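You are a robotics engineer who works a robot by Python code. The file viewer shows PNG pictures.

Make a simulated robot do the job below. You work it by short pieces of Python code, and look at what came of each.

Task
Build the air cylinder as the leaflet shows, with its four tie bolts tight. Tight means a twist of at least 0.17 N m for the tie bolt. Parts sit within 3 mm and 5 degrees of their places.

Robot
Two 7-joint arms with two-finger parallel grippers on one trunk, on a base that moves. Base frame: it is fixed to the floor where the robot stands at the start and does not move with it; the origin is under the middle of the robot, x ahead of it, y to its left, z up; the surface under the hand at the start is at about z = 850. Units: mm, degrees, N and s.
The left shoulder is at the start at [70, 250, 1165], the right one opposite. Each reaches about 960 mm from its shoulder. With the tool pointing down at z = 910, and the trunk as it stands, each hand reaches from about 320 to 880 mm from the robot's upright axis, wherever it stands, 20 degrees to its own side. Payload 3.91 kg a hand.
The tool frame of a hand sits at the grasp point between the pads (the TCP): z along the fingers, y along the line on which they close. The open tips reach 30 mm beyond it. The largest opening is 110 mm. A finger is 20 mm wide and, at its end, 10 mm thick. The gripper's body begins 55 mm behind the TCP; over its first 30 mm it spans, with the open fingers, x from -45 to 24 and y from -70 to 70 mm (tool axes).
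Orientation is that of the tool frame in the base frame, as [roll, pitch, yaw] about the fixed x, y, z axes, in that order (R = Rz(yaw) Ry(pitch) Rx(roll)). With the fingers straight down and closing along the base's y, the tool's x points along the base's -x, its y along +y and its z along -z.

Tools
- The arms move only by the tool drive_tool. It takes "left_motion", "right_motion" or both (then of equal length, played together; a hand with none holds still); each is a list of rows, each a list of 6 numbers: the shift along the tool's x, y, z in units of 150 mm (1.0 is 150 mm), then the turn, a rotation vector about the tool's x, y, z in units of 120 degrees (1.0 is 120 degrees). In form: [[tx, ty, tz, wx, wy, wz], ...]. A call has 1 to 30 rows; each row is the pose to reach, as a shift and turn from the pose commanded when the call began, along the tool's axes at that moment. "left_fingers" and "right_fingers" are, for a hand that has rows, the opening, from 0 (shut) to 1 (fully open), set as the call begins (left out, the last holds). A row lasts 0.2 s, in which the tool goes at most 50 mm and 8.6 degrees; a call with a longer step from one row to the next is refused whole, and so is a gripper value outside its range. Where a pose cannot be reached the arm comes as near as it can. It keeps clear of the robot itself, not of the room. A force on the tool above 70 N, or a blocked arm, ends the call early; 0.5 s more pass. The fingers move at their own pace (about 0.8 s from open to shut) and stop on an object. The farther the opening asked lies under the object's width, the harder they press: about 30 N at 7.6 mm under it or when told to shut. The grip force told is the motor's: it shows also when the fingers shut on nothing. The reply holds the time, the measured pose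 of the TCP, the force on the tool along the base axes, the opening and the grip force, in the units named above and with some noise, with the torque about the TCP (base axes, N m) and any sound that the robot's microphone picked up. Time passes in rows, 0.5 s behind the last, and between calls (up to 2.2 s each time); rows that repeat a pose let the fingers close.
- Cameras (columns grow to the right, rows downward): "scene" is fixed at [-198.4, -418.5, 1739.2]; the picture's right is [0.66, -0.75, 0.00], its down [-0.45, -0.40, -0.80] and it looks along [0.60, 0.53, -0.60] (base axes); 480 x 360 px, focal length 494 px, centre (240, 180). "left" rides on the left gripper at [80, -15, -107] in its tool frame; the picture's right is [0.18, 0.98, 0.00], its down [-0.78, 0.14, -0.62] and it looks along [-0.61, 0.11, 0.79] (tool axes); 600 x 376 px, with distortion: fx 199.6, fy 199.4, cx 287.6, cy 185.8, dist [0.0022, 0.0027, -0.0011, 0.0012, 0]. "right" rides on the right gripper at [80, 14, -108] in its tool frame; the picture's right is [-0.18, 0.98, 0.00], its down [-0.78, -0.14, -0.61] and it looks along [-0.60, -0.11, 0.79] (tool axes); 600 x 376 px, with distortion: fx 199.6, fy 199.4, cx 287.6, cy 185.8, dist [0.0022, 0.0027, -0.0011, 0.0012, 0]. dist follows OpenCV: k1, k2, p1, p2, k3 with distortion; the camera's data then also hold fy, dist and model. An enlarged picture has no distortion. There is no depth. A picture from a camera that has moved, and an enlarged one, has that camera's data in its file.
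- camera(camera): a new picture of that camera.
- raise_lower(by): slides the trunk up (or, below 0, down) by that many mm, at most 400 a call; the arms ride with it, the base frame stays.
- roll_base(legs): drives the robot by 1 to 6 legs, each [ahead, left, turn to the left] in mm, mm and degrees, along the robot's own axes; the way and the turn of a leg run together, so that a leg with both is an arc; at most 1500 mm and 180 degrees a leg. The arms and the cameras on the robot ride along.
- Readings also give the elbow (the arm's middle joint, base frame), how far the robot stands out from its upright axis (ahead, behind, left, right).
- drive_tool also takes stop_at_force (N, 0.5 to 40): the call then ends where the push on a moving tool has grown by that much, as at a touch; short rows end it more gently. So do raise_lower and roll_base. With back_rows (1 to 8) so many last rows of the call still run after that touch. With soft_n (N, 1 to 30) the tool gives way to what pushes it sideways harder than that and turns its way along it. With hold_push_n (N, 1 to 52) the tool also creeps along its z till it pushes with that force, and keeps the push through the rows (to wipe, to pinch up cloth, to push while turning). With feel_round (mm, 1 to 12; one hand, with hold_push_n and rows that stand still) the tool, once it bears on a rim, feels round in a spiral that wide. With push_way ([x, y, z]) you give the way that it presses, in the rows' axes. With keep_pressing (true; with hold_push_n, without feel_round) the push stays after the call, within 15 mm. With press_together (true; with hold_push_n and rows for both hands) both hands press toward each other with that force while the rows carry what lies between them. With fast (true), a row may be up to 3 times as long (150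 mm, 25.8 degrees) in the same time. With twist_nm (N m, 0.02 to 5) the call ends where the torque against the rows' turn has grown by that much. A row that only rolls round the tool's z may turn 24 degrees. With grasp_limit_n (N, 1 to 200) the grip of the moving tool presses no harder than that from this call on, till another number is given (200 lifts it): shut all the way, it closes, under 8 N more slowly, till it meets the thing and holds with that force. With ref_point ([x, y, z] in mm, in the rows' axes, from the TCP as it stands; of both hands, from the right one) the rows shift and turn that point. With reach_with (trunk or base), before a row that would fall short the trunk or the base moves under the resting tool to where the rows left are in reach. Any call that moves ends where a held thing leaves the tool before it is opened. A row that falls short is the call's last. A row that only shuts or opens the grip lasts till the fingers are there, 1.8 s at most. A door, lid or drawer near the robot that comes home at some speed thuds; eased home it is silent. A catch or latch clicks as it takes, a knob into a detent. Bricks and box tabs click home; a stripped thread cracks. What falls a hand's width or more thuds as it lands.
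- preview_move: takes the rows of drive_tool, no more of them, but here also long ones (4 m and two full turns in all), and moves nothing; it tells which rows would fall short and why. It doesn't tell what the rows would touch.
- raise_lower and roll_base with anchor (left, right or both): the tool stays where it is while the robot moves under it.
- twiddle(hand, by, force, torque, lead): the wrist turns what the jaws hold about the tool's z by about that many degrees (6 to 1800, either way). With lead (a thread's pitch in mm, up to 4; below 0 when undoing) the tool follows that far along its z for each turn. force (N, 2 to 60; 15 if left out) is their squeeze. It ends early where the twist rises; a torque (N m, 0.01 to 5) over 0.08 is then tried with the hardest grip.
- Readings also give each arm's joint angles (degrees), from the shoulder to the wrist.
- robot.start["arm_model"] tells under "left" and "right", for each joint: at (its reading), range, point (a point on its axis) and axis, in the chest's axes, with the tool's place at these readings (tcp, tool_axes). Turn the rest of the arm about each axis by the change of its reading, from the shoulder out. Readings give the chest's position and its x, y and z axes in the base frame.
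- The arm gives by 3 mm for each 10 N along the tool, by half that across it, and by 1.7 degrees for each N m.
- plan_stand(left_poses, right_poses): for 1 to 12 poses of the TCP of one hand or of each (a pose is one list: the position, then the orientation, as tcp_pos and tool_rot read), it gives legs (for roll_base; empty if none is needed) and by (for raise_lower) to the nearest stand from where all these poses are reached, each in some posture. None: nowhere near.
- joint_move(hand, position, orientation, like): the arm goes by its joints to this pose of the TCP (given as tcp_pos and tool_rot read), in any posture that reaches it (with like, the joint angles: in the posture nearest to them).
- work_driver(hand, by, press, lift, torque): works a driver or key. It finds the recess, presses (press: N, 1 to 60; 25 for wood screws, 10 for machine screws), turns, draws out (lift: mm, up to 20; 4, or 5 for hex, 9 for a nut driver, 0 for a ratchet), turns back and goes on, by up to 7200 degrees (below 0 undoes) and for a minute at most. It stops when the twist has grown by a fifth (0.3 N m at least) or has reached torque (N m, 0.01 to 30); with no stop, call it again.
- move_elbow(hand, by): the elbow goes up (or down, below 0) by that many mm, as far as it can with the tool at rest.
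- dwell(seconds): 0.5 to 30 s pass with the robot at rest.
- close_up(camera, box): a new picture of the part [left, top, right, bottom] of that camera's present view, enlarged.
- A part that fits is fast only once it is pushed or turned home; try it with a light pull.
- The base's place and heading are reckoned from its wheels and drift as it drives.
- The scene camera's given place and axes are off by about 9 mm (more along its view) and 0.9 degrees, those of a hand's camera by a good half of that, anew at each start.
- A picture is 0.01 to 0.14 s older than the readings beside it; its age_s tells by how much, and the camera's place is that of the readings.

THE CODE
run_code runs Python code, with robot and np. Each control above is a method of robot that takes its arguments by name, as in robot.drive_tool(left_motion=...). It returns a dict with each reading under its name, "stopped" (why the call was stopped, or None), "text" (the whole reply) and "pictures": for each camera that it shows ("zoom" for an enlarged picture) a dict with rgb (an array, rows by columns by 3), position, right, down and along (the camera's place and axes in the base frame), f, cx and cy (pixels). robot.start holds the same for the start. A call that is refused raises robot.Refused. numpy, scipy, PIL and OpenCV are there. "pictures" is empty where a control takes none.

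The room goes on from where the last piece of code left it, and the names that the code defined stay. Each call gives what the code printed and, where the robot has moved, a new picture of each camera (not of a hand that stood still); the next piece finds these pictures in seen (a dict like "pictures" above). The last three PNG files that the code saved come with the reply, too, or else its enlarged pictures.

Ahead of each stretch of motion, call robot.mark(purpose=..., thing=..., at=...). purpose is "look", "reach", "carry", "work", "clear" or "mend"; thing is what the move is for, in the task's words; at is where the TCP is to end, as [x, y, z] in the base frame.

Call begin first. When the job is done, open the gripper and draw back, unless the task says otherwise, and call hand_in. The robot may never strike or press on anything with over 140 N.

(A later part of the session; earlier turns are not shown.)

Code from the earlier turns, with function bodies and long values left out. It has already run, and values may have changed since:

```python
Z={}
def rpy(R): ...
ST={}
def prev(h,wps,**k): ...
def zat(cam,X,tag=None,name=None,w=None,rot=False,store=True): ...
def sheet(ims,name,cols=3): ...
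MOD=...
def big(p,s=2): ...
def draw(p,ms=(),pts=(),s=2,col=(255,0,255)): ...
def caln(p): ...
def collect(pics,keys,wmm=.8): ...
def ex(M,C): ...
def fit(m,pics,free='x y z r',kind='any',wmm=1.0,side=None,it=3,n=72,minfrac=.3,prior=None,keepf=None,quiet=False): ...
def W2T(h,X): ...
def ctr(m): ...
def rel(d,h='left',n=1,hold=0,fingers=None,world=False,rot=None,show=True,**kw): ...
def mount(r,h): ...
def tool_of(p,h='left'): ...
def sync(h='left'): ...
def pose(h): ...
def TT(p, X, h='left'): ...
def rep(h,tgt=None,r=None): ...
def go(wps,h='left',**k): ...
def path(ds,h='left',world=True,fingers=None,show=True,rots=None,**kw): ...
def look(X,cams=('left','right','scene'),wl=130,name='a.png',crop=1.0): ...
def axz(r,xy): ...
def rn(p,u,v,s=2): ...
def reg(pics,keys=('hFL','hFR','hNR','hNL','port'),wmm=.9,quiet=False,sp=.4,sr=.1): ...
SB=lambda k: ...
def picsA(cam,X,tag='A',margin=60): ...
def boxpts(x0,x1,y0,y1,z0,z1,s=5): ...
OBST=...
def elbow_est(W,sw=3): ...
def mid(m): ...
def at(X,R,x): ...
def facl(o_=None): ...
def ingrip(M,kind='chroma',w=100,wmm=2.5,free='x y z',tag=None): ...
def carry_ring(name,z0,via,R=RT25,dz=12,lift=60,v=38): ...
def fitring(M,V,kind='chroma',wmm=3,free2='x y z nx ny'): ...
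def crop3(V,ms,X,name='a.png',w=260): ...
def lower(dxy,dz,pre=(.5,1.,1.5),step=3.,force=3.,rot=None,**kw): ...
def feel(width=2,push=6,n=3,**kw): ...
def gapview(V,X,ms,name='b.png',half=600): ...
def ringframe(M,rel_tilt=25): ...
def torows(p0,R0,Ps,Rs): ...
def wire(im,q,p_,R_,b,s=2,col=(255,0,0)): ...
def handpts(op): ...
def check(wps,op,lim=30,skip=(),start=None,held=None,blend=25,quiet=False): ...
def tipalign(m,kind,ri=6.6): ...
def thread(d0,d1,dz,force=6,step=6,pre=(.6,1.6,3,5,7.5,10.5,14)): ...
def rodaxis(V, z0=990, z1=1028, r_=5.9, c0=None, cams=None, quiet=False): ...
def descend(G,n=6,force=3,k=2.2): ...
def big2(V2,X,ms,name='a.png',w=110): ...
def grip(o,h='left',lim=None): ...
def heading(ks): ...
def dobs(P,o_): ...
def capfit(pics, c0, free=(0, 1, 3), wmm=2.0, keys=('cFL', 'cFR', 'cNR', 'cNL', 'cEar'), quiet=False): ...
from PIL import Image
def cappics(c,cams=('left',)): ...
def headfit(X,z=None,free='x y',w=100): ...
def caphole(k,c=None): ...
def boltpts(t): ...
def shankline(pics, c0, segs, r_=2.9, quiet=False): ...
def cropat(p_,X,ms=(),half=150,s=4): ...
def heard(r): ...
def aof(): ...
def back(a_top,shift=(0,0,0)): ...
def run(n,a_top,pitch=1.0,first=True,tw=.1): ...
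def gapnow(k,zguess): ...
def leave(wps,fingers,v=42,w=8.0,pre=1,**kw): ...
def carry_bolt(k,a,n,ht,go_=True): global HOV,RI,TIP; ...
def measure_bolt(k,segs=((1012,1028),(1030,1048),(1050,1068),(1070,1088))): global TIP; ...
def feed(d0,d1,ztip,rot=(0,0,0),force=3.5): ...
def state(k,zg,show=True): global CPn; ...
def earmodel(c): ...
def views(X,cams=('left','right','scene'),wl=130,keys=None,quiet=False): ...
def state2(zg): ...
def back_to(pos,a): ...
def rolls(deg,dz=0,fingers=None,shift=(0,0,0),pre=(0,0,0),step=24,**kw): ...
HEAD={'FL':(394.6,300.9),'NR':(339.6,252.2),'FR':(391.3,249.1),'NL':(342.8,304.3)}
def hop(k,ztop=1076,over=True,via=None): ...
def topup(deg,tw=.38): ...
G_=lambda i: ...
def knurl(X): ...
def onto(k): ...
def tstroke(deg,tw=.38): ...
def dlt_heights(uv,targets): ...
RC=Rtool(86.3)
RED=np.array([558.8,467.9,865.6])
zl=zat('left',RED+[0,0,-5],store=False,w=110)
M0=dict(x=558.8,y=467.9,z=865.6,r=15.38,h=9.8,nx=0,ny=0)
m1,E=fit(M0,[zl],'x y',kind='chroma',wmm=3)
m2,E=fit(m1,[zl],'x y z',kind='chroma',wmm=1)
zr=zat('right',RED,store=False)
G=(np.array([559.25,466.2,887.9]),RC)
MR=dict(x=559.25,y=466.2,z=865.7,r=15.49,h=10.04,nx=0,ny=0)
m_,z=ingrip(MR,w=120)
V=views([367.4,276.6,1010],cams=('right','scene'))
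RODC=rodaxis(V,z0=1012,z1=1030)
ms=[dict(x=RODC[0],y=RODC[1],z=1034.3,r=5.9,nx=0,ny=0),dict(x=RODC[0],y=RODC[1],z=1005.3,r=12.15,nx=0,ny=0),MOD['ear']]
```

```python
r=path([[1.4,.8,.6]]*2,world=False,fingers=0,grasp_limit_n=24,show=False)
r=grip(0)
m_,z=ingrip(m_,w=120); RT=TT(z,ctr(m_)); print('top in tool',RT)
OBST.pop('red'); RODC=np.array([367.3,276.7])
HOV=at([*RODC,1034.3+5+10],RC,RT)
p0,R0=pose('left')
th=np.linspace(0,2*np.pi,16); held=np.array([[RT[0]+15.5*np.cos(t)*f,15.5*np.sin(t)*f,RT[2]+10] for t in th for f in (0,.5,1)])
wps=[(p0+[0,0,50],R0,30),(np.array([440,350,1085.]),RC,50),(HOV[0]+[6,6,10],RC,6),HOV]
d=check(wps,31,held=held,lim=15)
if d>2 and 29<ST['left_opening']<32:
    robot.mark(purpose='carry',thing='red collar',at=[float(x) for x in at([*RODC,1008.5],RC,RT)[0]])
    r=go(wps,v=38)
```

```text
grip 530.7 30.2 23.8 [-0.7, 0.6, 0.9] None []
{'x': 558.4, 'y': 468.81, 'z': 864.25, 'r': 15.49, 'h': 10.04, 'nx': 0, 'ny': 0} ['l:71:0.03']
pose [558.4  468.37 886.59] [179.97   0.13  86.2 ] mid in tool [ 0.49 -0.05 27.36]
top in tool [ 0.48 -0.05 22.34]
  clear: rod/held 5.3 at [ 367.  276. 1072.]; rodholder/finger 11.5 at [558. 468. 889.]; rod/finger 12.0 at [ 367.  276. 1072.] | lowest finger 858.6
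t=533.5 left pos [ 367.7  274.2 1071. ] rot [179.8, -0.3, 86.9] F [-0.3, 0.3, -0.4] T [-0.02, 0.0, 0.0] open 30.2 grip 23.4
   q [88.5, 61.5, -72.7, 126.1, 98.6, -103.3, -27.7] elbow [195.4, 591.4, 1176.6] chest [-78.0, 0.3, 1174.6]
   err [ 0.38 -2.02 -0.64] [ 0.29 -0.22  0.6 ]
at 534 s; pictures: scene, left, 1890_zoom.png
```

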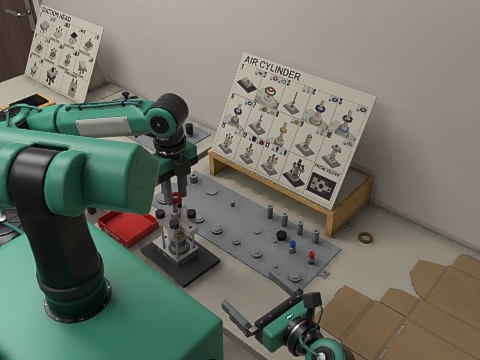

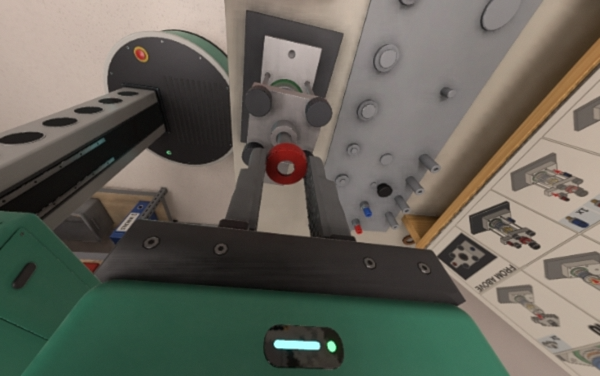

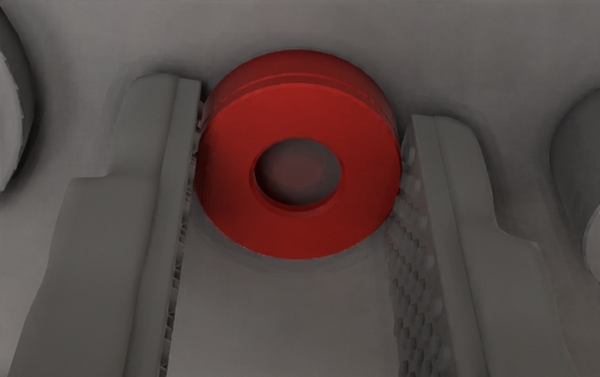

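```python
def lateral(p_,c): 
    d=np.array(c[:2])-caln(p_)['position'][:2]; d/=np.linalg.norm(d); return np.array([-d[1],d[0]])
def partvsrod(M,kind,zr=(1012,1030),rl=(1010,1024),wl=120,zoff=0):
    sync('left'); p,R=pose('left'); print(p,rpy(R))
    X=p+R@RT; M=dict(M,x=X[0],y=X[1],z=X[2])
    V={'left':zat('left',X+[0,0,-14],store=False,w=wl),'right':zat('right',X+[0,0,-18],store=False),'scene':zat('scene',X+[0,0,-18],store=False)}
    ml,_=fit(M,[V['left']],'x y z',kind=kind,wmm=2); print('top in tool',TT(V['left'],ctr(ml)))
    A=[];B=[];ims=[]
    for c in ('left','right','scene'):
        m_=ml if c=='left' else fit(ml,[V[c]],'x y z',kind=kind,wmm=2.5,prior=dict(x=.15,y=.15,z=.15))[0]
        a=rodaxis({c:V[c]},*(rl if c=='left' else zr),c0=RODC,quiet=True); n=lateral(V[c],a); o=(ctr(m_)[:2]-a)@n
        print(c,'rod',a,'n',n,'off',round(o,2)); A.append(n);B.append(o)
        ims.append(draw(V[c],[m_,dict(x=a[0],y=a[1],z=ZROD,r=5.9,nx=0,ny=0)],s=1))
    A=np.array(A);B=np.array(B); d=np.linalg.lstsq(A,B,rcond=None)[0]; print('part - rod',d,'res',A@d-B)
    sheet(ims,'a.png',cols=3); return d,ml,V
ZROD=1034.3
d,ml,V=partvsrod(MR,'chroma')
Image.fromarray(big(V['left'],2)).save('b.png')
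```

```text
[ 368.74  273.83 1070.77] [179.76  -0.07  86.85]
{'x': 368.86, 'y': 274.32, 'z': 1048.39, 'r': 15.49, 'h': 10.04, 'nx': 0, 'ny': 0} ['l:68:0.04']
top in tool [ 0.47 -0.   22.38]
left rod [368.74 276.85] n [0.99 0.12] off -0.19
{'x': 378.82, 'y': 334.35, 'z': 1043.0, 'r': 15.49, 'h': 10.04, 'nx': 0, 'ny': 0} ['r:63:0.10']
right rod [366.46 276.84] n [-0.99  0.16] off -2.72
{'x': 369.64, 'y': 275.49, 'z': 1048.56, 'r': 15.49, 'h': 10.04, 'nx': 0, 'ny': 0} ['s:46:0.09']
scene rod [367.26 276.73] n [-0.77  0.63] off -2.63
part - rod [ 1.03 -3.59] res [ 0.77  1.12 -0.44]
at 534 s; pictures: a.png, b.png
```

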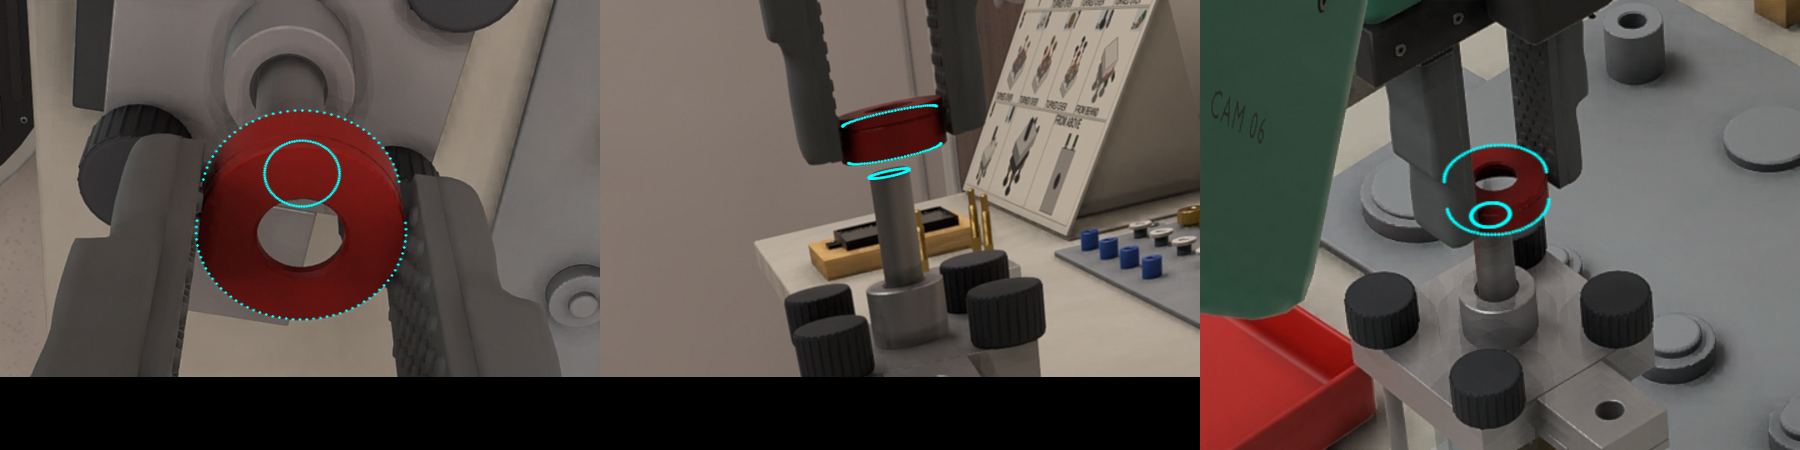

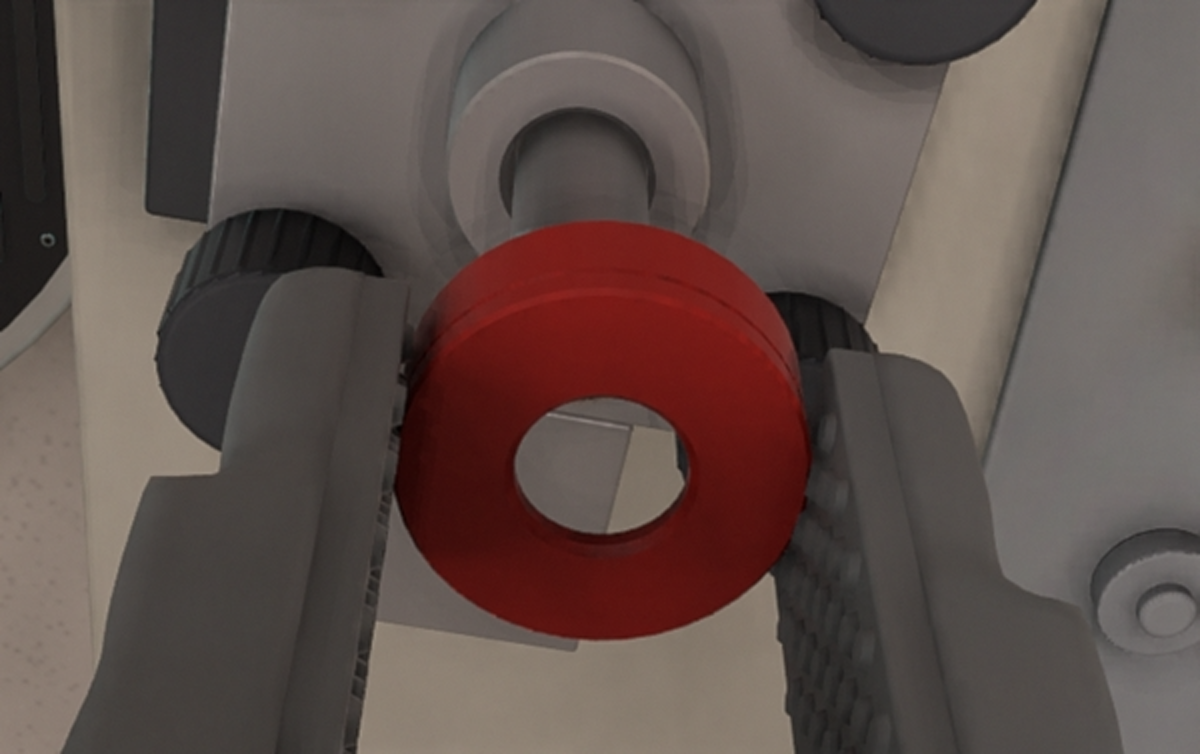

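```python
zb=zat('left',[366.3,275.5,1005],store=False,w=100)
mb,_=fit(dict(x=366.2,y=275.3,z=1005.3,r=7.03,nx=0,ny=0),[zb],'x y',kind='dark',wmm=2.5,side='near',minfrac=.2)
mb2,_=fit(dict(mb,r=12.15),[zb],'x y r',kind='light',wmm=1.2,side='near',minfrac=.2)
a=rodaxis({'left':V['left']},1006,1013,c0=ctr(mb)[:2])
ph=[headfit([*HEAD[k],1003.2],free='x y z')[0] for k in ('FL','NL')]
print('collar - boss',ctr(ml)[:2]-ctr(mb)[:2])
Image.fromarray(draw(zb,[mb,mb2],s=2)).save('b.png')
```

```text
{'x': 366.4, 'y': 276.97, 'z': 1005.3, 'r': 7.03, 'nx': 0, 'ny': 0} ['l:34:0.01']
{'x': 366.39, 'y': 277.09, 'z': 1005.3, 'r': 11.99, 'nx': 0, 'ny': 0} ['l:32:0.03']
axis [366.65 276.99] [('left', np.float64(0.0), np.float64(5.95))]
{'x': 393.69, 'y': 301.32, 'z': 1003.48, 'r': 10.9, 'h': 12.8, 'nx': 0, 'ny': 0} ['l:71:0.04']
{'x': 342.28, 'y': 304.56, 'z': 1003.76, 'r': 10.9, 'h': 12.8, 'nx': 0, 'ny': 0} ['l:59:0.07']
collar - boss [ 2.46 -2.65]
at 534 s; pictures: b.png
```

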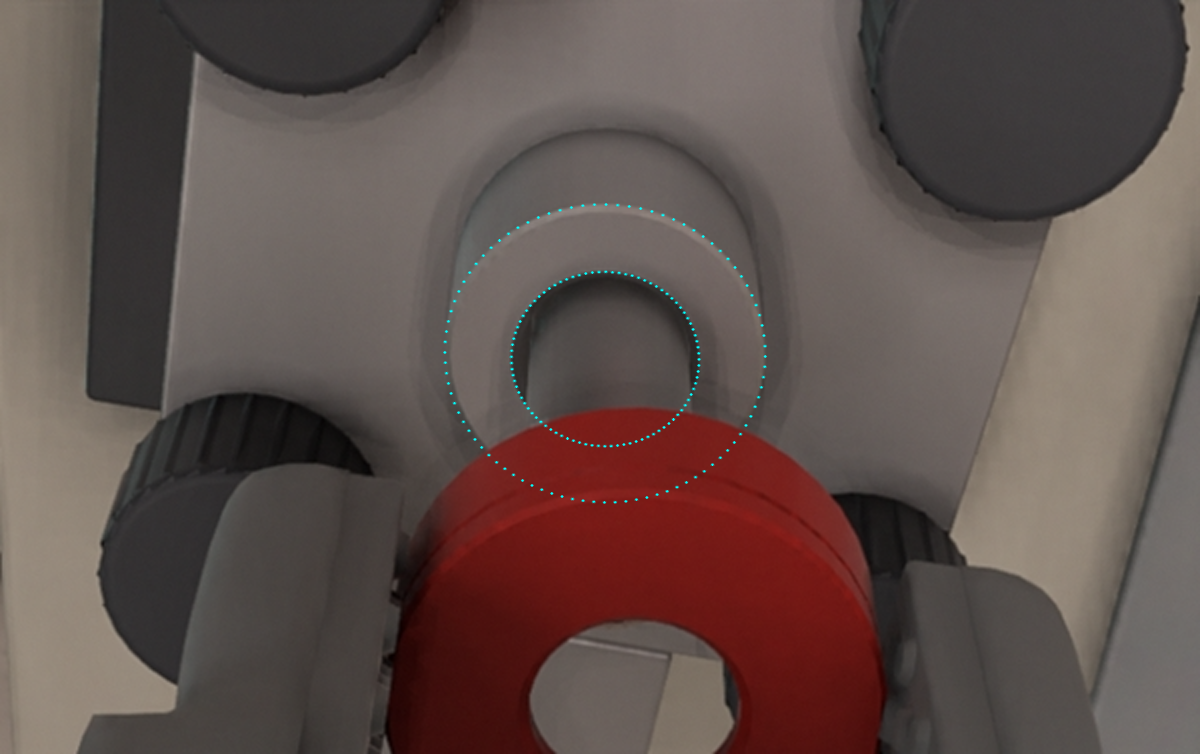

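```python
zs=[1,3,6,8.5,10,11.3,12.6,14,16,19,23,27,30]
r=path([[-2.3,2.15,-z] for z in zs],rots=[[-.1,.1,-.5]]*len(zs),stop_at_force=4)
```

```text
t=536.5 left pos [ 367.1  277.2 1041.3] rot [179.8, -0.1, 86.2] F [-0.1, 0.8, 0.1] T [0.0, 0.04, -0.03] open 30.2 grip 23.4
   q [85.2, 62.7, -74.0, 127.3, 95.1, -100.7, -28.9] elbow [189.2, 596.6, 1161.9] chest [-78.0, 0.2, 1174.6]
   err [0.66 1.22 0.53] [ 0.13 -0.06 -0.15]
at 537 s; pictures: scene, left
```

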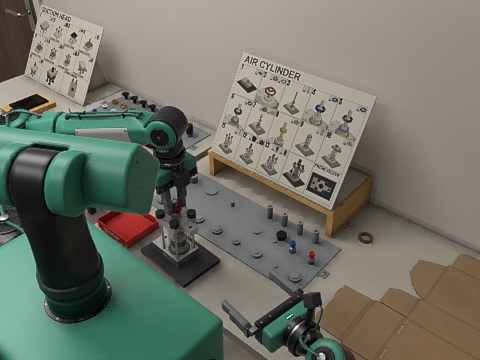

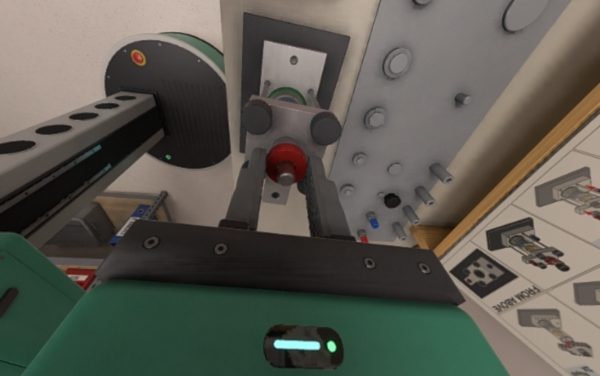

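```python
sync('left'); p,R=pose('left'); X=p+R@RT
ml,zl=ingrip(dict(MR,x=X[0],y=X[1],z=X[2]),w=120); print('top in tool',TT(zl,ctr(ml)))
ph=[headfit([*HEAD[k],1003.2],free='x y z')[0] for k in ('FL','NL')]
sheet([draw(zl,[ml],s=1),zat('right',X+[0,0,-10],store=False,w=70)['rgb'],zat('scene',X+[0,0,-10],store=False,w=60)['rgb']],'a.png',cols=3)
```

```text
{'x': 365.39, 'y': 275.94, 'z': 1019.45, 'r': 15.49, 'h': 10.04, 'nx': 0, 'ny': 0} ['l:60:0.01']
pose [ 365.26  275.55 1041.95] [179.75  -0.08  86.29] mid in tool [ 0.36 -0.01 27.53]
top in tool [ 0.37  0.01 22.51]
{'x': 392.46, 'y': 300.42, 'z': 1004.06, 'r': 10.9, 'h': 12.8, 'nx': 0, 'ny': 0} ['l:72:0.03']
{'x': 341.07, 'y': 303.69, 'z': 1004.22, 'r': 10.9, 'h': 12.8, 'nx': 0, 'ny': 0} ['l:66:0.07']
at 537 s; pictures: a.png
```

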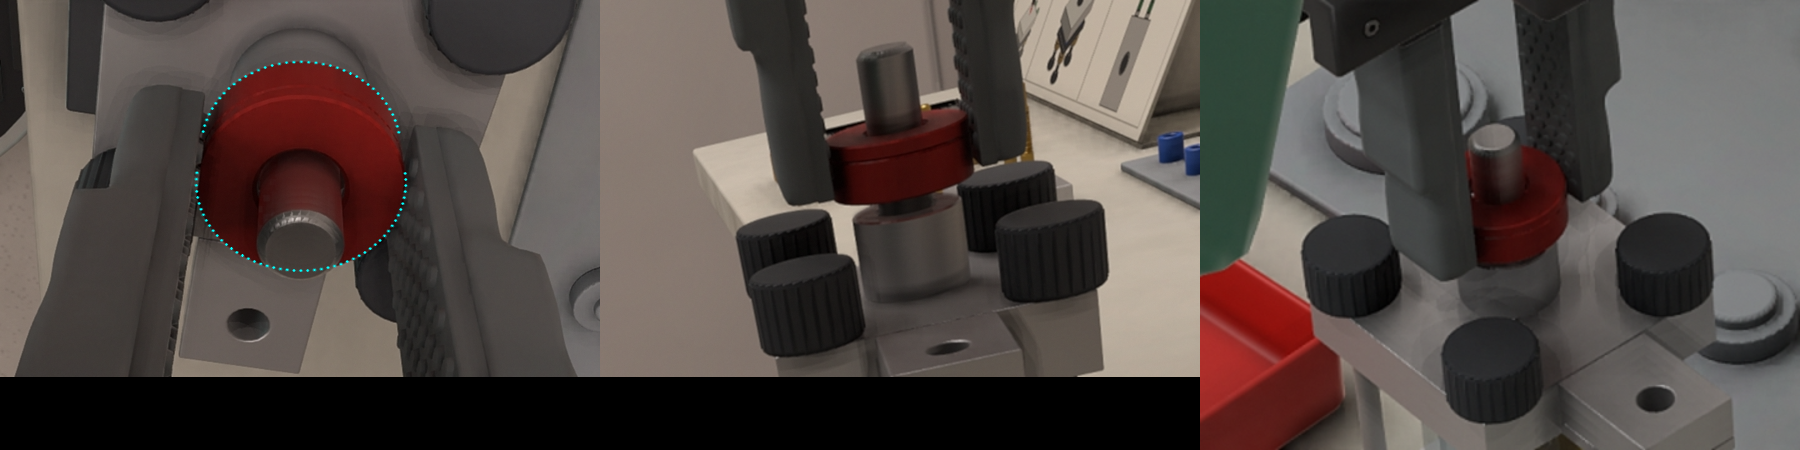

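```python
robot.mark(purpose='work',thing='red collar',at=[365.3,275.6,1031.5])
r=path([[-.15,.1,-z] for z in (1.5,3,4.5,6,7.5,9,10,11,12,13,14,15,16)],stop_at_force=14)
print(heard(r))
```

```text
t=539.3 left pos [ 364.6  276.7 1028.1] rot [179.8, -0.1, 86.2] F [-0.3, -1.6, 10.6] T [-0.04, 0.14, 0.02] open 30.2 grip 23.5
   q [83.8, 62.9, -74.6, 127.5, 93.6, -99.5, -29.2] elbow [187.4, 593.4, 1157.4] chest [-79.7, -0.7, 1173.1]
   err [-0.51  1.05  2.15] [ 0.02  0.05 -0.09]
   >> None ['heard: snap']
['heard: snap']
at 539 s; pictures: scene, left
```

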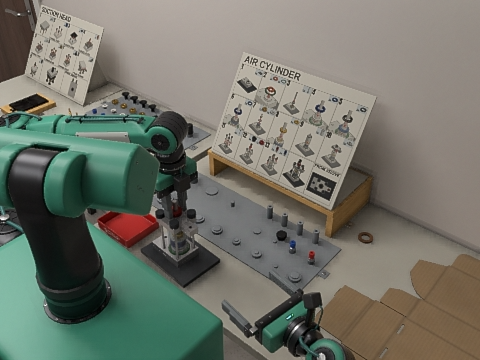

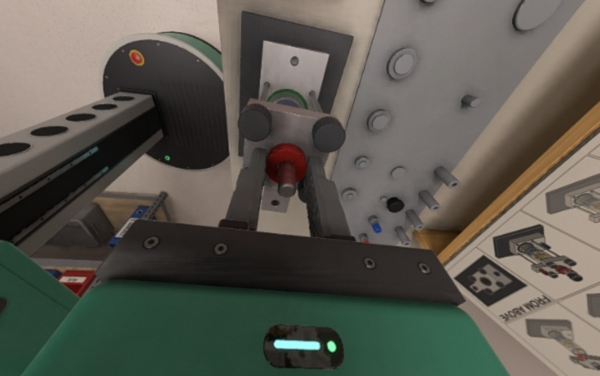

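```python
sync('left'); p,R=pose('left'); X=p+R@RT
ml,zl=ingrip(dict(MR,x=X[0],y=X[1],z=X[2]),w=120); print('top in tool',TT(zl,ctr(ml)))
ph=[headfit([*HEAD[k],1003.2],free='x y z')[0] for k in ('FL','NL')]; print('collar top over heads',ml['z']-np.mean([h['z'] for h in ph]))
sheet([draw(zl,[ml],s=1),zat('right',X+[0,0,-10],store=False,w=70)['rgb'],zat('scene',X+[0,0,-10],store=False,w=60)['rgb']],'a.png',cols=3)
```

```text
{'x': 364.96, 'y': 277.04, 'z': 1007.35, 'r': 15.49, 'h': 10.04, 'nx': 0, 'ny': 0} ['l:61:0.03']
pose [ 364.92  276.54 1029.62] [179.87  -0.01  86.29] mid in tool [ 0.5  -0.05 27.29]
top in tool [ 0.5  -0.04 22.27]
{'x': 392.24, 'y': 301.84, 'z': 1003.42, 'r': 10.9, 'h': 12.8, 'nx': 0, 'ny': 0} ['l:72:0.02']
{'x': 340.86, 'y': 305.04, 'z': 1003.56, 'r': 10.9, 'h': 12.8, 'nx': 0, 'ny': 0} ['l:68:0.05']
collar top over heads 3.863477106823211
at 539 s; pictures: a.png
```

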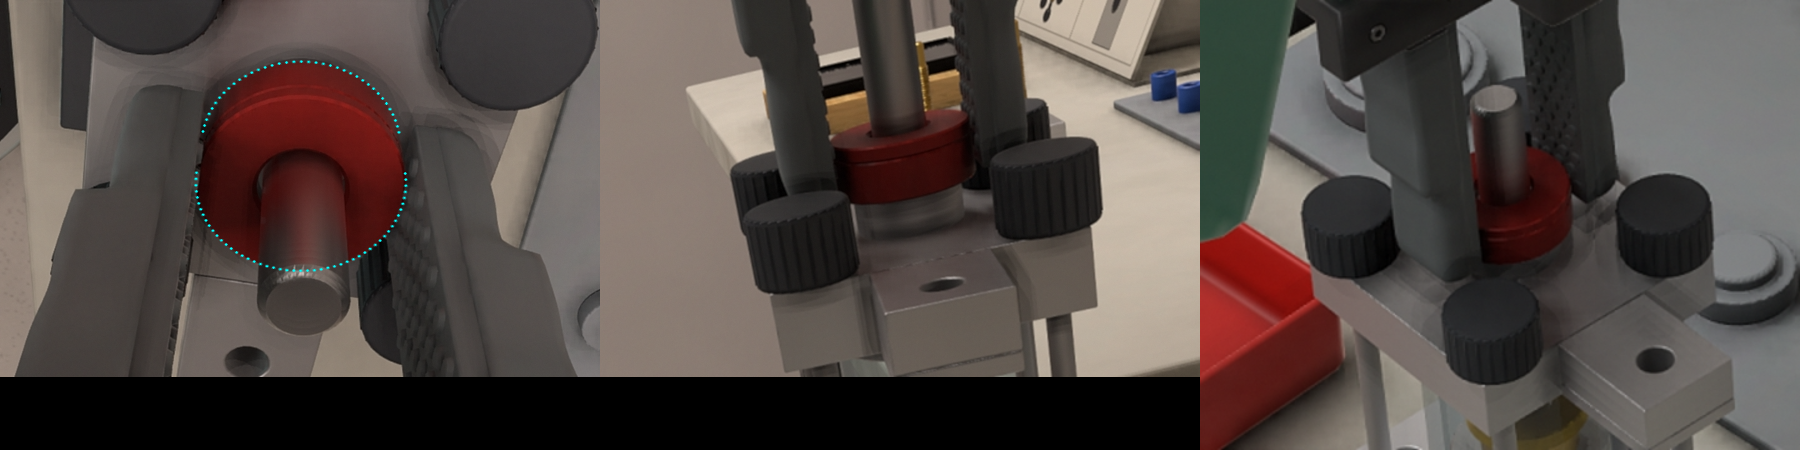

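```python
K0=dict(x=585,y=123,z=877,r=14,nx=0,ny=0)
zr=zat('right',[585,123,868],store=False); zs_=zat('scene',[575,100,872],store=False)
for n in ('L3knob','L4knob'):
    fit(K0,[Z[n]],'x y r',kind='dark',wmm=4)
mk,_=fit(K0,[Z['L3knob'],Z['L4knob']],'x y r',kind='dark',wmm=4)
zb=zat('right',[563,73,880],store=False); zrf=zat('right',[563,19,880],store=False)
Image.fromarray(np.clip(draw(zr,[mk],s=2)*1.5,0,255).astype(np.uint8)).save('a.png'); Image.fromarray(np.clip(draw(zs_,[mk],s=2)*1.3,0,255).astype(np.uint8)).save('b.png')
sheet([zb['rgb'],zrf['rgb']],'c.png',cols=2)
```

```text
{'x': 584.29, 'y': 121.23, 'z': 877, 'r': 13.59, 'nx': 0, 'ny': 0} ['l:72:0.06']
{'x': 582.72, 'y': 121.0, 'z': 877, 'r': 13.68, 'nx': 0, 'ny': 0} ['l:71:0.03']
{'x': 583.98, 'y': 121.02, 'z': 877, 'r': 13.84, 'nx': 0, 'ny': 0} ['l:71:0.13', 'l:58:0.89']
at 539 s; pictures: a.png, b.png, c.png
```

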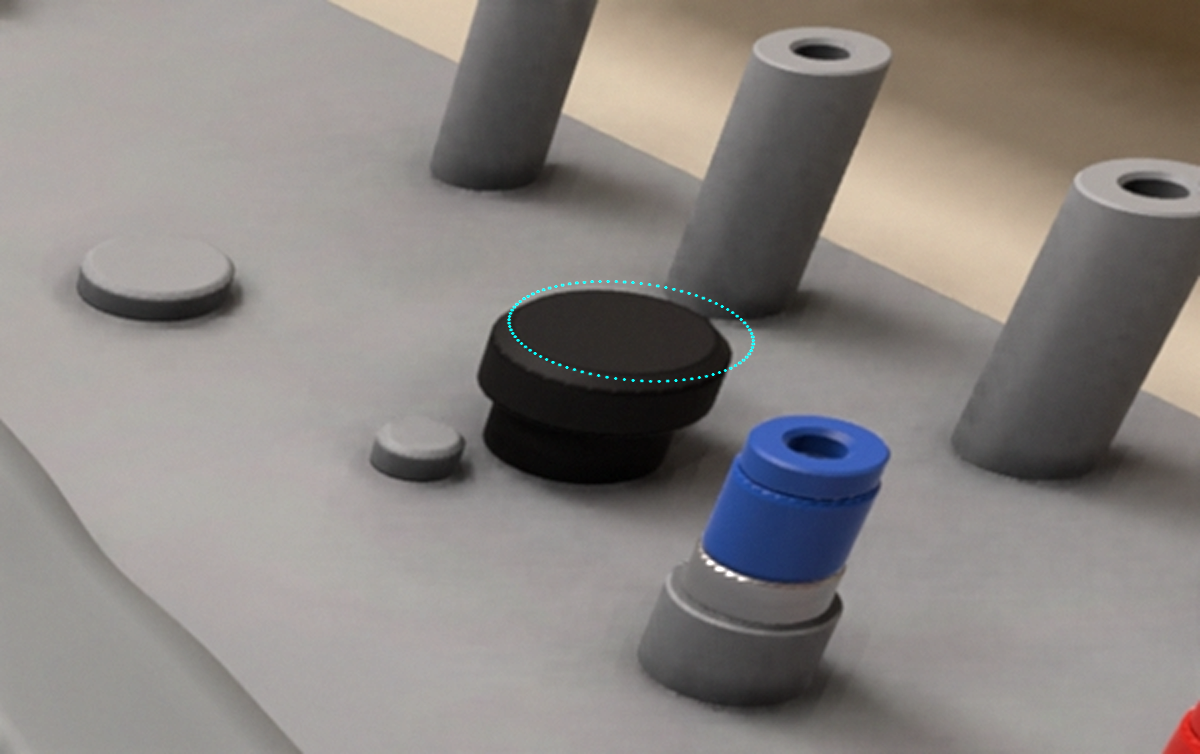

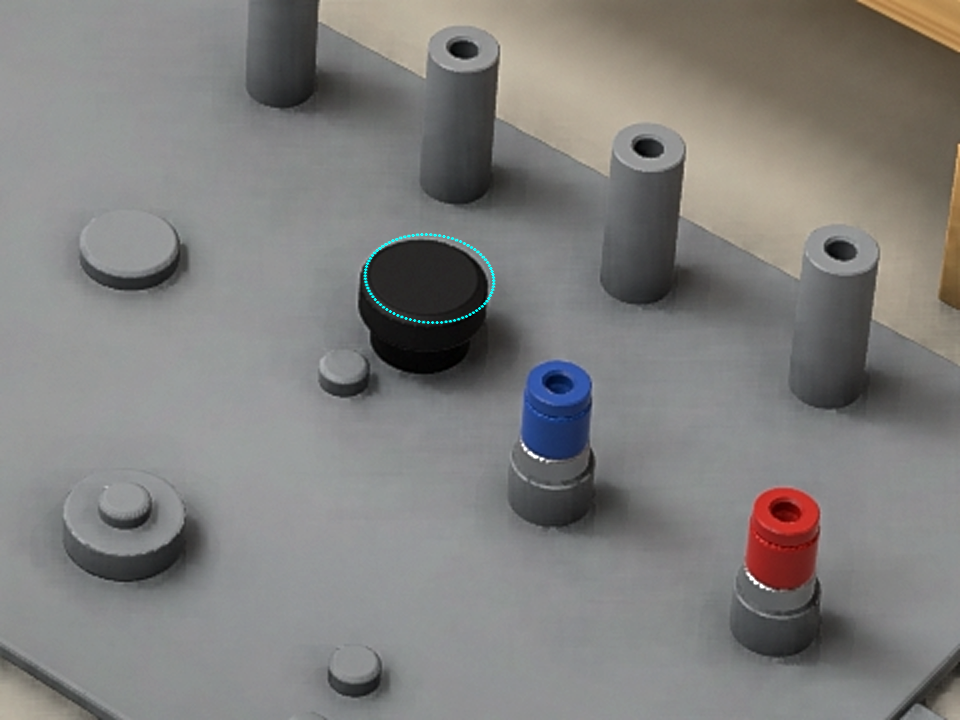

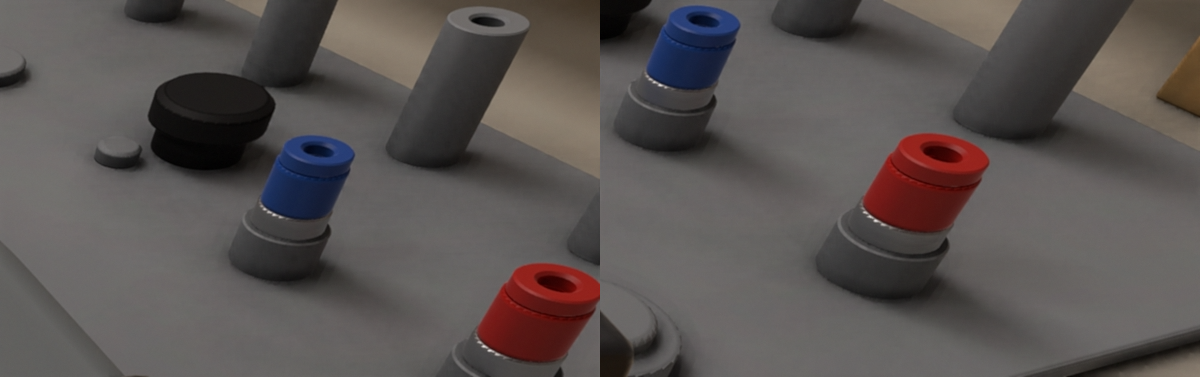

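```python
_ee=elbow_est
def elbow_est(W,sw=None): return _ee(W,SW if sw is None else sw)
SW=-3
OBST['capboss']=(367.3,276.7,15.5,1008.); OBST['knob']=(583,122,14,877); OBST['bluefit']=(563,73,9,890); OBST['redfit']=(563,19,9,890)
for i,y in enumerate((199.1,149.2,99.3,49.4)): OBST['holder%d'%(i+1)]=(631.8,y,7.5,897)
KN=np.array([583.3,121.8,876.5])
sync('left'); p0,R0=pose('left'); print(elbow_est(p0+R0@[0,0,-190]),ST['left_elbow'])
wps=[(np.r_[p0[:2],1080],R0,14),(np.array([470,200,1060.]),RC,60),(np.r_[KN[:2]+[-5,4],955.],RC,20),(np.r_[KN[:2],917.],RC)]
d=check(wps,40,lim=45); rr_=prev('left',wps)
if d>0 and 'every row' in rr_['text']:
    robot.mark(purpose='reach',thing='black knob',at=[583.3,121.8,894.5])
    r=leave(wps,40,pre=2); facl()
```

```text
[ 185.75  594.47 1183.72] [187.4, 593.4, 1157.4]
  clear: capboss/finger 2.2 at [ 365.  277. 1032.]; headFR/finger 4.8 at [ 365.  277. 1032.]; headNR/finger 5.0 at [ 365.  277. 1032.]; headFL/finger 5.2 at [ 365.  277. 1032.]; headNL/finger 5.3 at [ 365.  277. 1032.]; rod/finger 10.9 at [ 393.  256. 1075.]; knob/finger 11.5 at [583. 122. 917.]; cap/finger 12.1 at [ 365.  277. 1032.]; holder3/finger 14.4 at [583. 122. 917.]; holder2/finger 18.9 at [583. 122. 917.]; tube/finger 28.3 at [ 365.  277. 1032.]; ear/finger 28.6 at [ 365.  277. 1032.]; bluefit/finger 31.1 at [583. 122. 917.]; leaflet/body 36.0 at [583. 122. 917.] | lowest finger 887.0
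left 11 rows: every row is in reach
t=544.0 left pos [584.  121.9 914.3] rot [179.9, -0.1, 86.2] F [0.5, -0.1, 0.8] T [-0.01, 0.02, -0.01] open 40.0 grip 0.0
   q [78.7, 26.8, -82.6, 82.0, 79.5, -90.7, -39.2] elbow [353.0, 413.5, 1103.2] chest [-76.0, -0.8, 1173.9]
   err [ 0.7  0.1 -2.7] [ 0.09 -0.11 -0.1 ]
forearm axis to rod top 97.3 elbow est [ 354.06  406.51 1125.1 ]
at 544 s; pictures: scene, left
```

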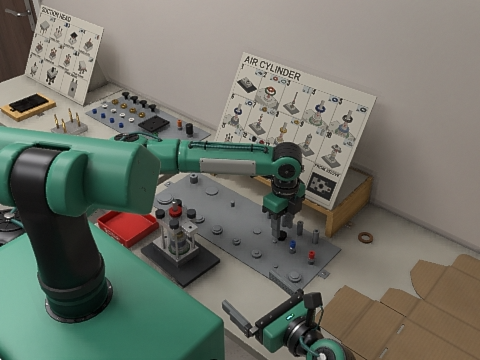

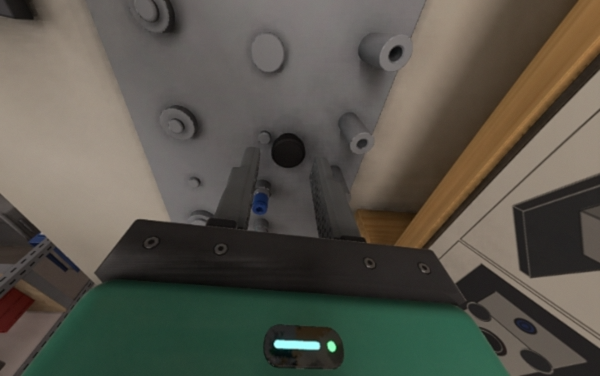

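```python
SW=-8.5
sync('left'); print(pose('left')[0],rpy(pose('left')[1]))
zl=zat('left',KN+[0,0,-6],store=False,w=100); zr=zat('right',KN+[0,0,-8],store=False); zs_=zat('scene',KN+[0,0,-8],store=False)
K0=dict(x=583.3,y=121.8,z=875,r=13.7,h=7,nx=0,ny=0)
mk,_=fit(K0,[zl],'x y r',kind='dark',wmm=4,side='far',minfrac=.25)
G_2=lambda i:np.clip((i/255.)**.6*300,0,255).astype(np.uint8)
Image.fromarray(G_2(draw(zl,[mk],s=2))).save('a.png'); Image.fromarray(G_2(draw(zr,[mk],s=2))).save('b.png')
Z['L5bfit']=zat('left',[563,73,880],store=False,w=100)
```

```text
[583.87 120.84 914.41] [179.92  -0.    86.32]
{'x': 585.3, 'y': 123.92, 'z': 875, 'r': 13.62, 'h': 7, 'nx': 0, 'ny': 0} ['l:40:0.03']
at 544 s; pictures: a.png, b.png
```

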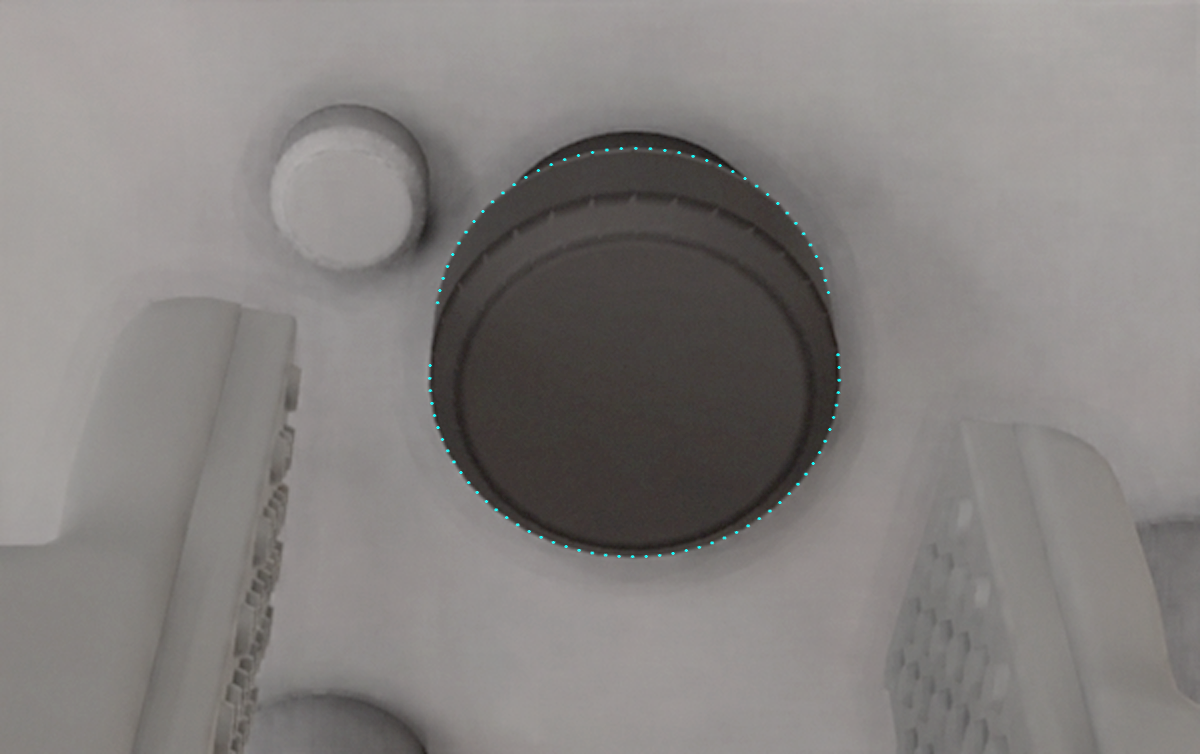

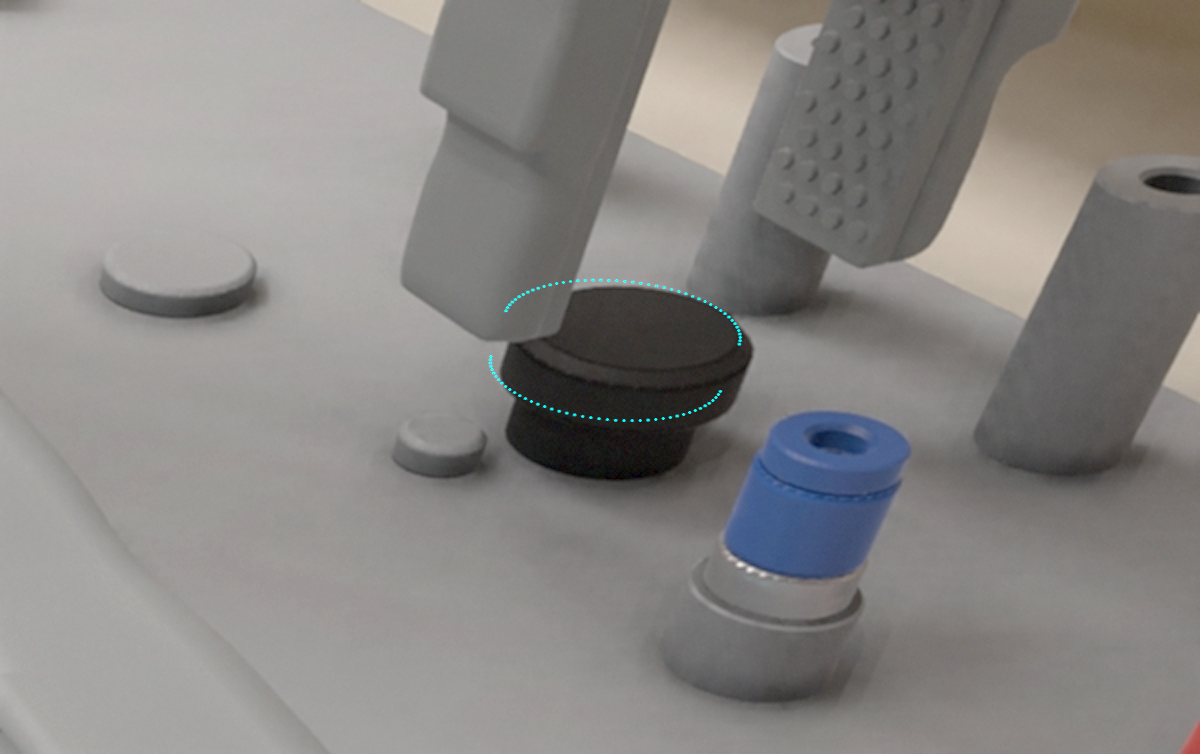

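```python
G=(np.array([585.3,123.6,894.3]),RC)
r=descend(G,n=4,force=3,k=4); facl()
```

```text
t=545.3 left pos [585.7 125.7 892.2] rot [179.9, -0.1, 86.2] F [0.5, 0.4, 0.2] T [-0.03, -0.02, -0.04] open 40.0 grip 0.0
   q [77.0, 26.8, -83.1, 81.1, 78.2, -89.1, -40.0] elbow [347.4, 412.4, 1094.7] chest [-76.0, -0.7, 1173.9]
   err [ 0.4  2.1 -2.1] [ 0.09 -0.11 -0.1 ]
forearm axis to rod top 86.8 elbow est [ 348.65  405.04 1091.89]
at 545 s; pictures: scene, left
```

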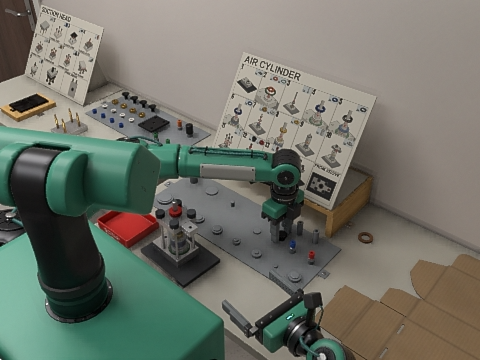

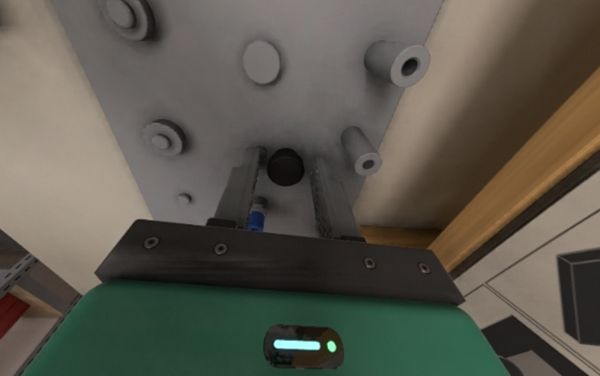

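```python
sync('left'); print(pose('left')[0],rpy(pose('left')[1]))
zl2=zat('left',[585.3,123.6,870],store=False,w=100)
keep_=lambda uv,th: np.abs(np.angle(np.exp(1j*(th-np.radians(86.3)))))>np.radians(40)
mk2,_=fit(dict(mk,z=874.5),[zl2],'x y r h',kind='dark',wmm=2.5,keepf=keep_); print('rim top in tool',TT(zl2,ctr(mk2)))
mk3,_=fit(dict(mk,z=874.5),[zl2],'x y z',kind='dark',wmm=2.5,keepf=keep_); print('rim top in tool',TT(zl2,ctr(mk3)))
mk4,_=fit(dict(mk,z=874.5),[zl2,zl],'x y z r h',kind='dark',wmm=2.5,keepf=keep_)
Image.fromarray(G_2(draw(zl2,[mk2],s=2))).save('a.png')
Image.fromarray(G_2(big(zat('right',KN+[0,0,-8],store=False),2))).save('b.png')
```

```text
[584.57 125.99 892.27] [179.98  -0.03  86.32]
{'x': 584.28, 'y': 126.49, 'z': 874.5, 'r': 13.54, 'h': 6.75, 'nx': 0, 'ny': 0} ['l:55:0.02']
rim top in tool [ 0.48 -0.33 17.77]
{'x': 584.34, 'y': 125.94, 'z': 873.72, 'r': 13.62, 'h': 7, 'nx': 0, 'ny': 0} ['l:56:0.03']
rim top in tool [-0.08 -0.24 18.55]
{'x': 586.89, 'y': 111.25, 'z': 852.38, 'r': 15.8, 'h': 8.04, 'nx': 0, 'ny': 0} ['l:49:0.61', 'l:56:0.03']
at 545 s; pictures: a.png, b.png
```

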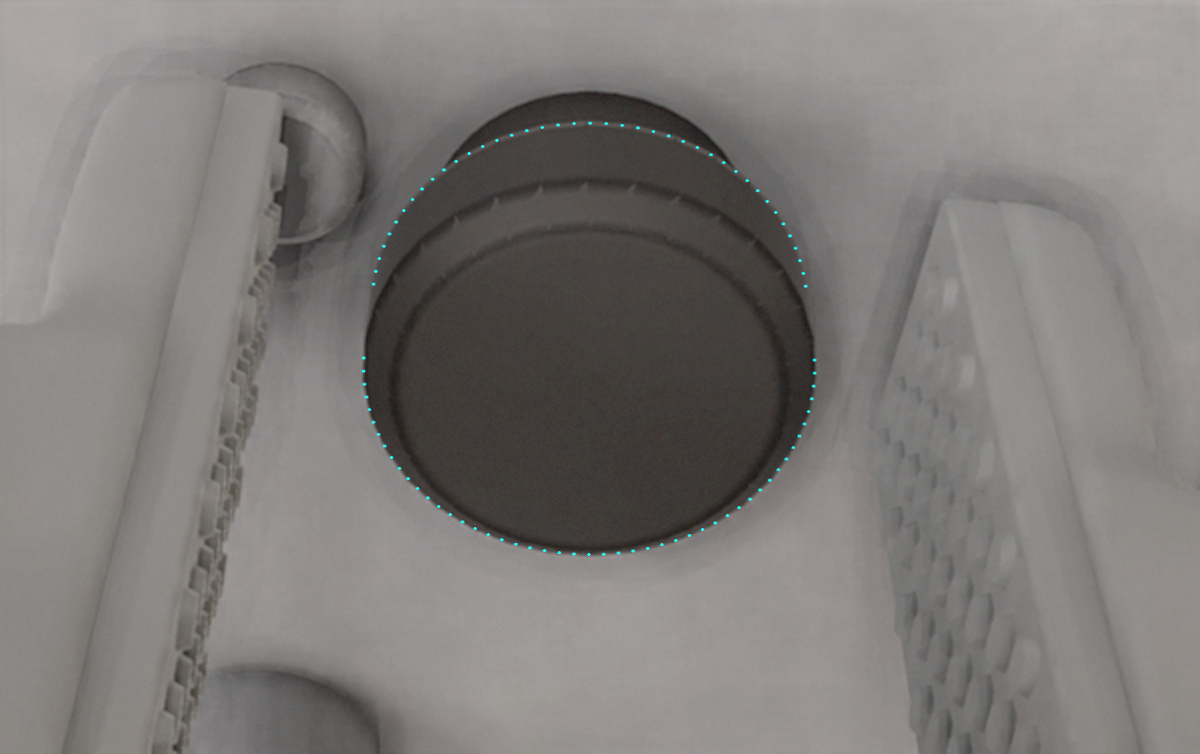

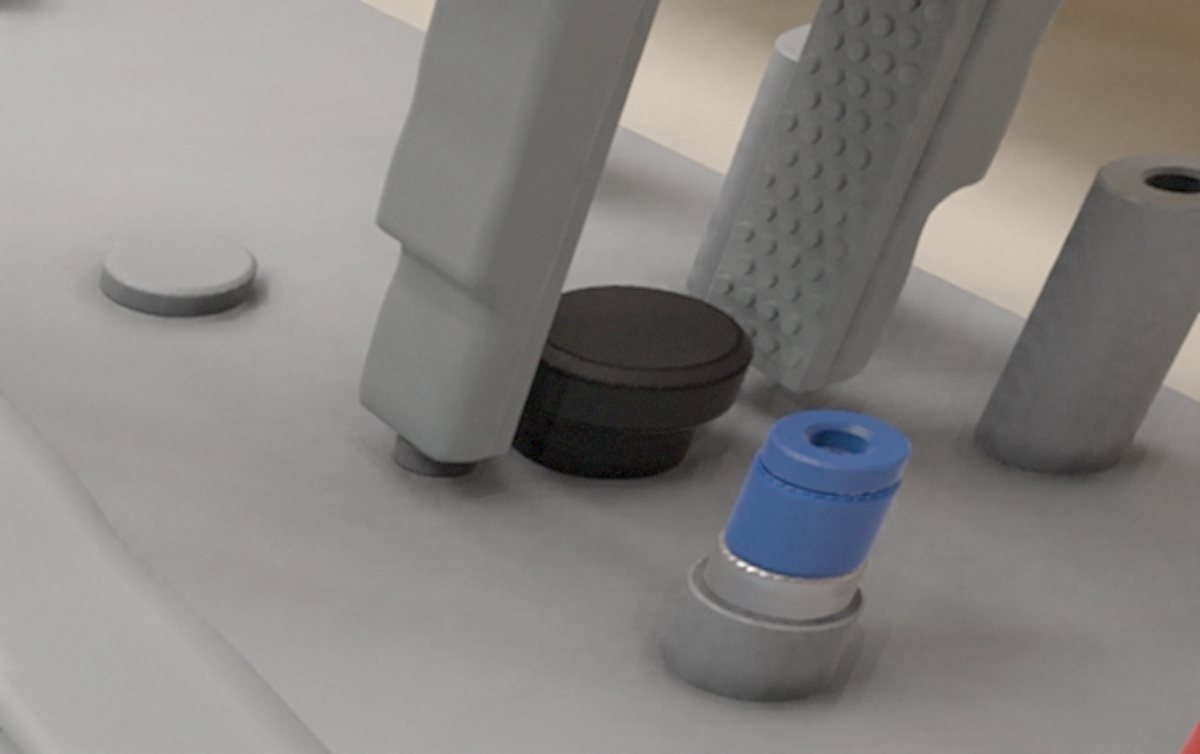

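```python
r=grip(0,lim=28)
MK=dict(mk2,r=13.5,h=6.75)
sync('left'); p0,R0=pose('left'); zl=zat('left',ctr(MK)+[0,0,-4],store=False,w=100)
mk,_=fit(MK,[zl],'x y z',kind='dark',wmm=2,keepf=keep_); RT=TT(zl,ctr(mk)); print('rim top in tool',RT)
KH=874.7-855.8
OBST.pop('knob'); HOV=at([*RODC,1034.3+6+KH],RC,RT)
held=np.array([[RT[0]+11*np.cos(t)*f,11*np.sin(t)*f,RT[2]+KH] for t in th for f in (0,.5,1)])
wps=[(p0+[0,0,60],R0,30),(np.array([450,215,1092.]),RC,50),(HOV[0]+[6,-5,10],RC,6),HOV]
d=check(wps,27,held=held,lim=15)
if d>2 and 25<ST['left_opening']<28:
    robot.mark(purpose='carry',thing='black knob',at=[float(x) for x in at([*RODC,1040],RC,RT)[0]])
    r=go(wps,v=38)
```

```text
grip 545.9 25.8 30.5 [-1.2, 0.3, -0.6] None []
{'x': 586.26, 'y': 124.42, 'z': 874.26, 'r': 13.5, 'h': 6.75, 'nx': 0, 'ny': 0} ['l:54:0.05']
rim top in tool [ 0.58 -0.43 17.33]
  clear: rod/held 6.3 at [ 368.  276. 1077.]; holder3/finger 13.5 at [587. 124. 894.]; rod/finger 14.3 at [ 368.  276. 1077.] | lowest finger 863.6
t=548.8 left pos [ 368.   277.4 1078.1] rot [-179.9, -0.2, 86.2] F [-0.4, 0.2, -0.2] T [0.02, -0.02, 0.01] open 25.8 grip 30.0
   q [92.1, 62.3, -75.8, 125.6, 100.2, -102.5, -29.1] elbow [191.7, 598.0, 1184.6] chest [-77.3, 0.3, 1173.0]
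   err [0.31 1.31 1.57] [ 0.21  0.09 -0.1 ]
at 549 s; pictures: scene, left, 1965_zoom.png
```

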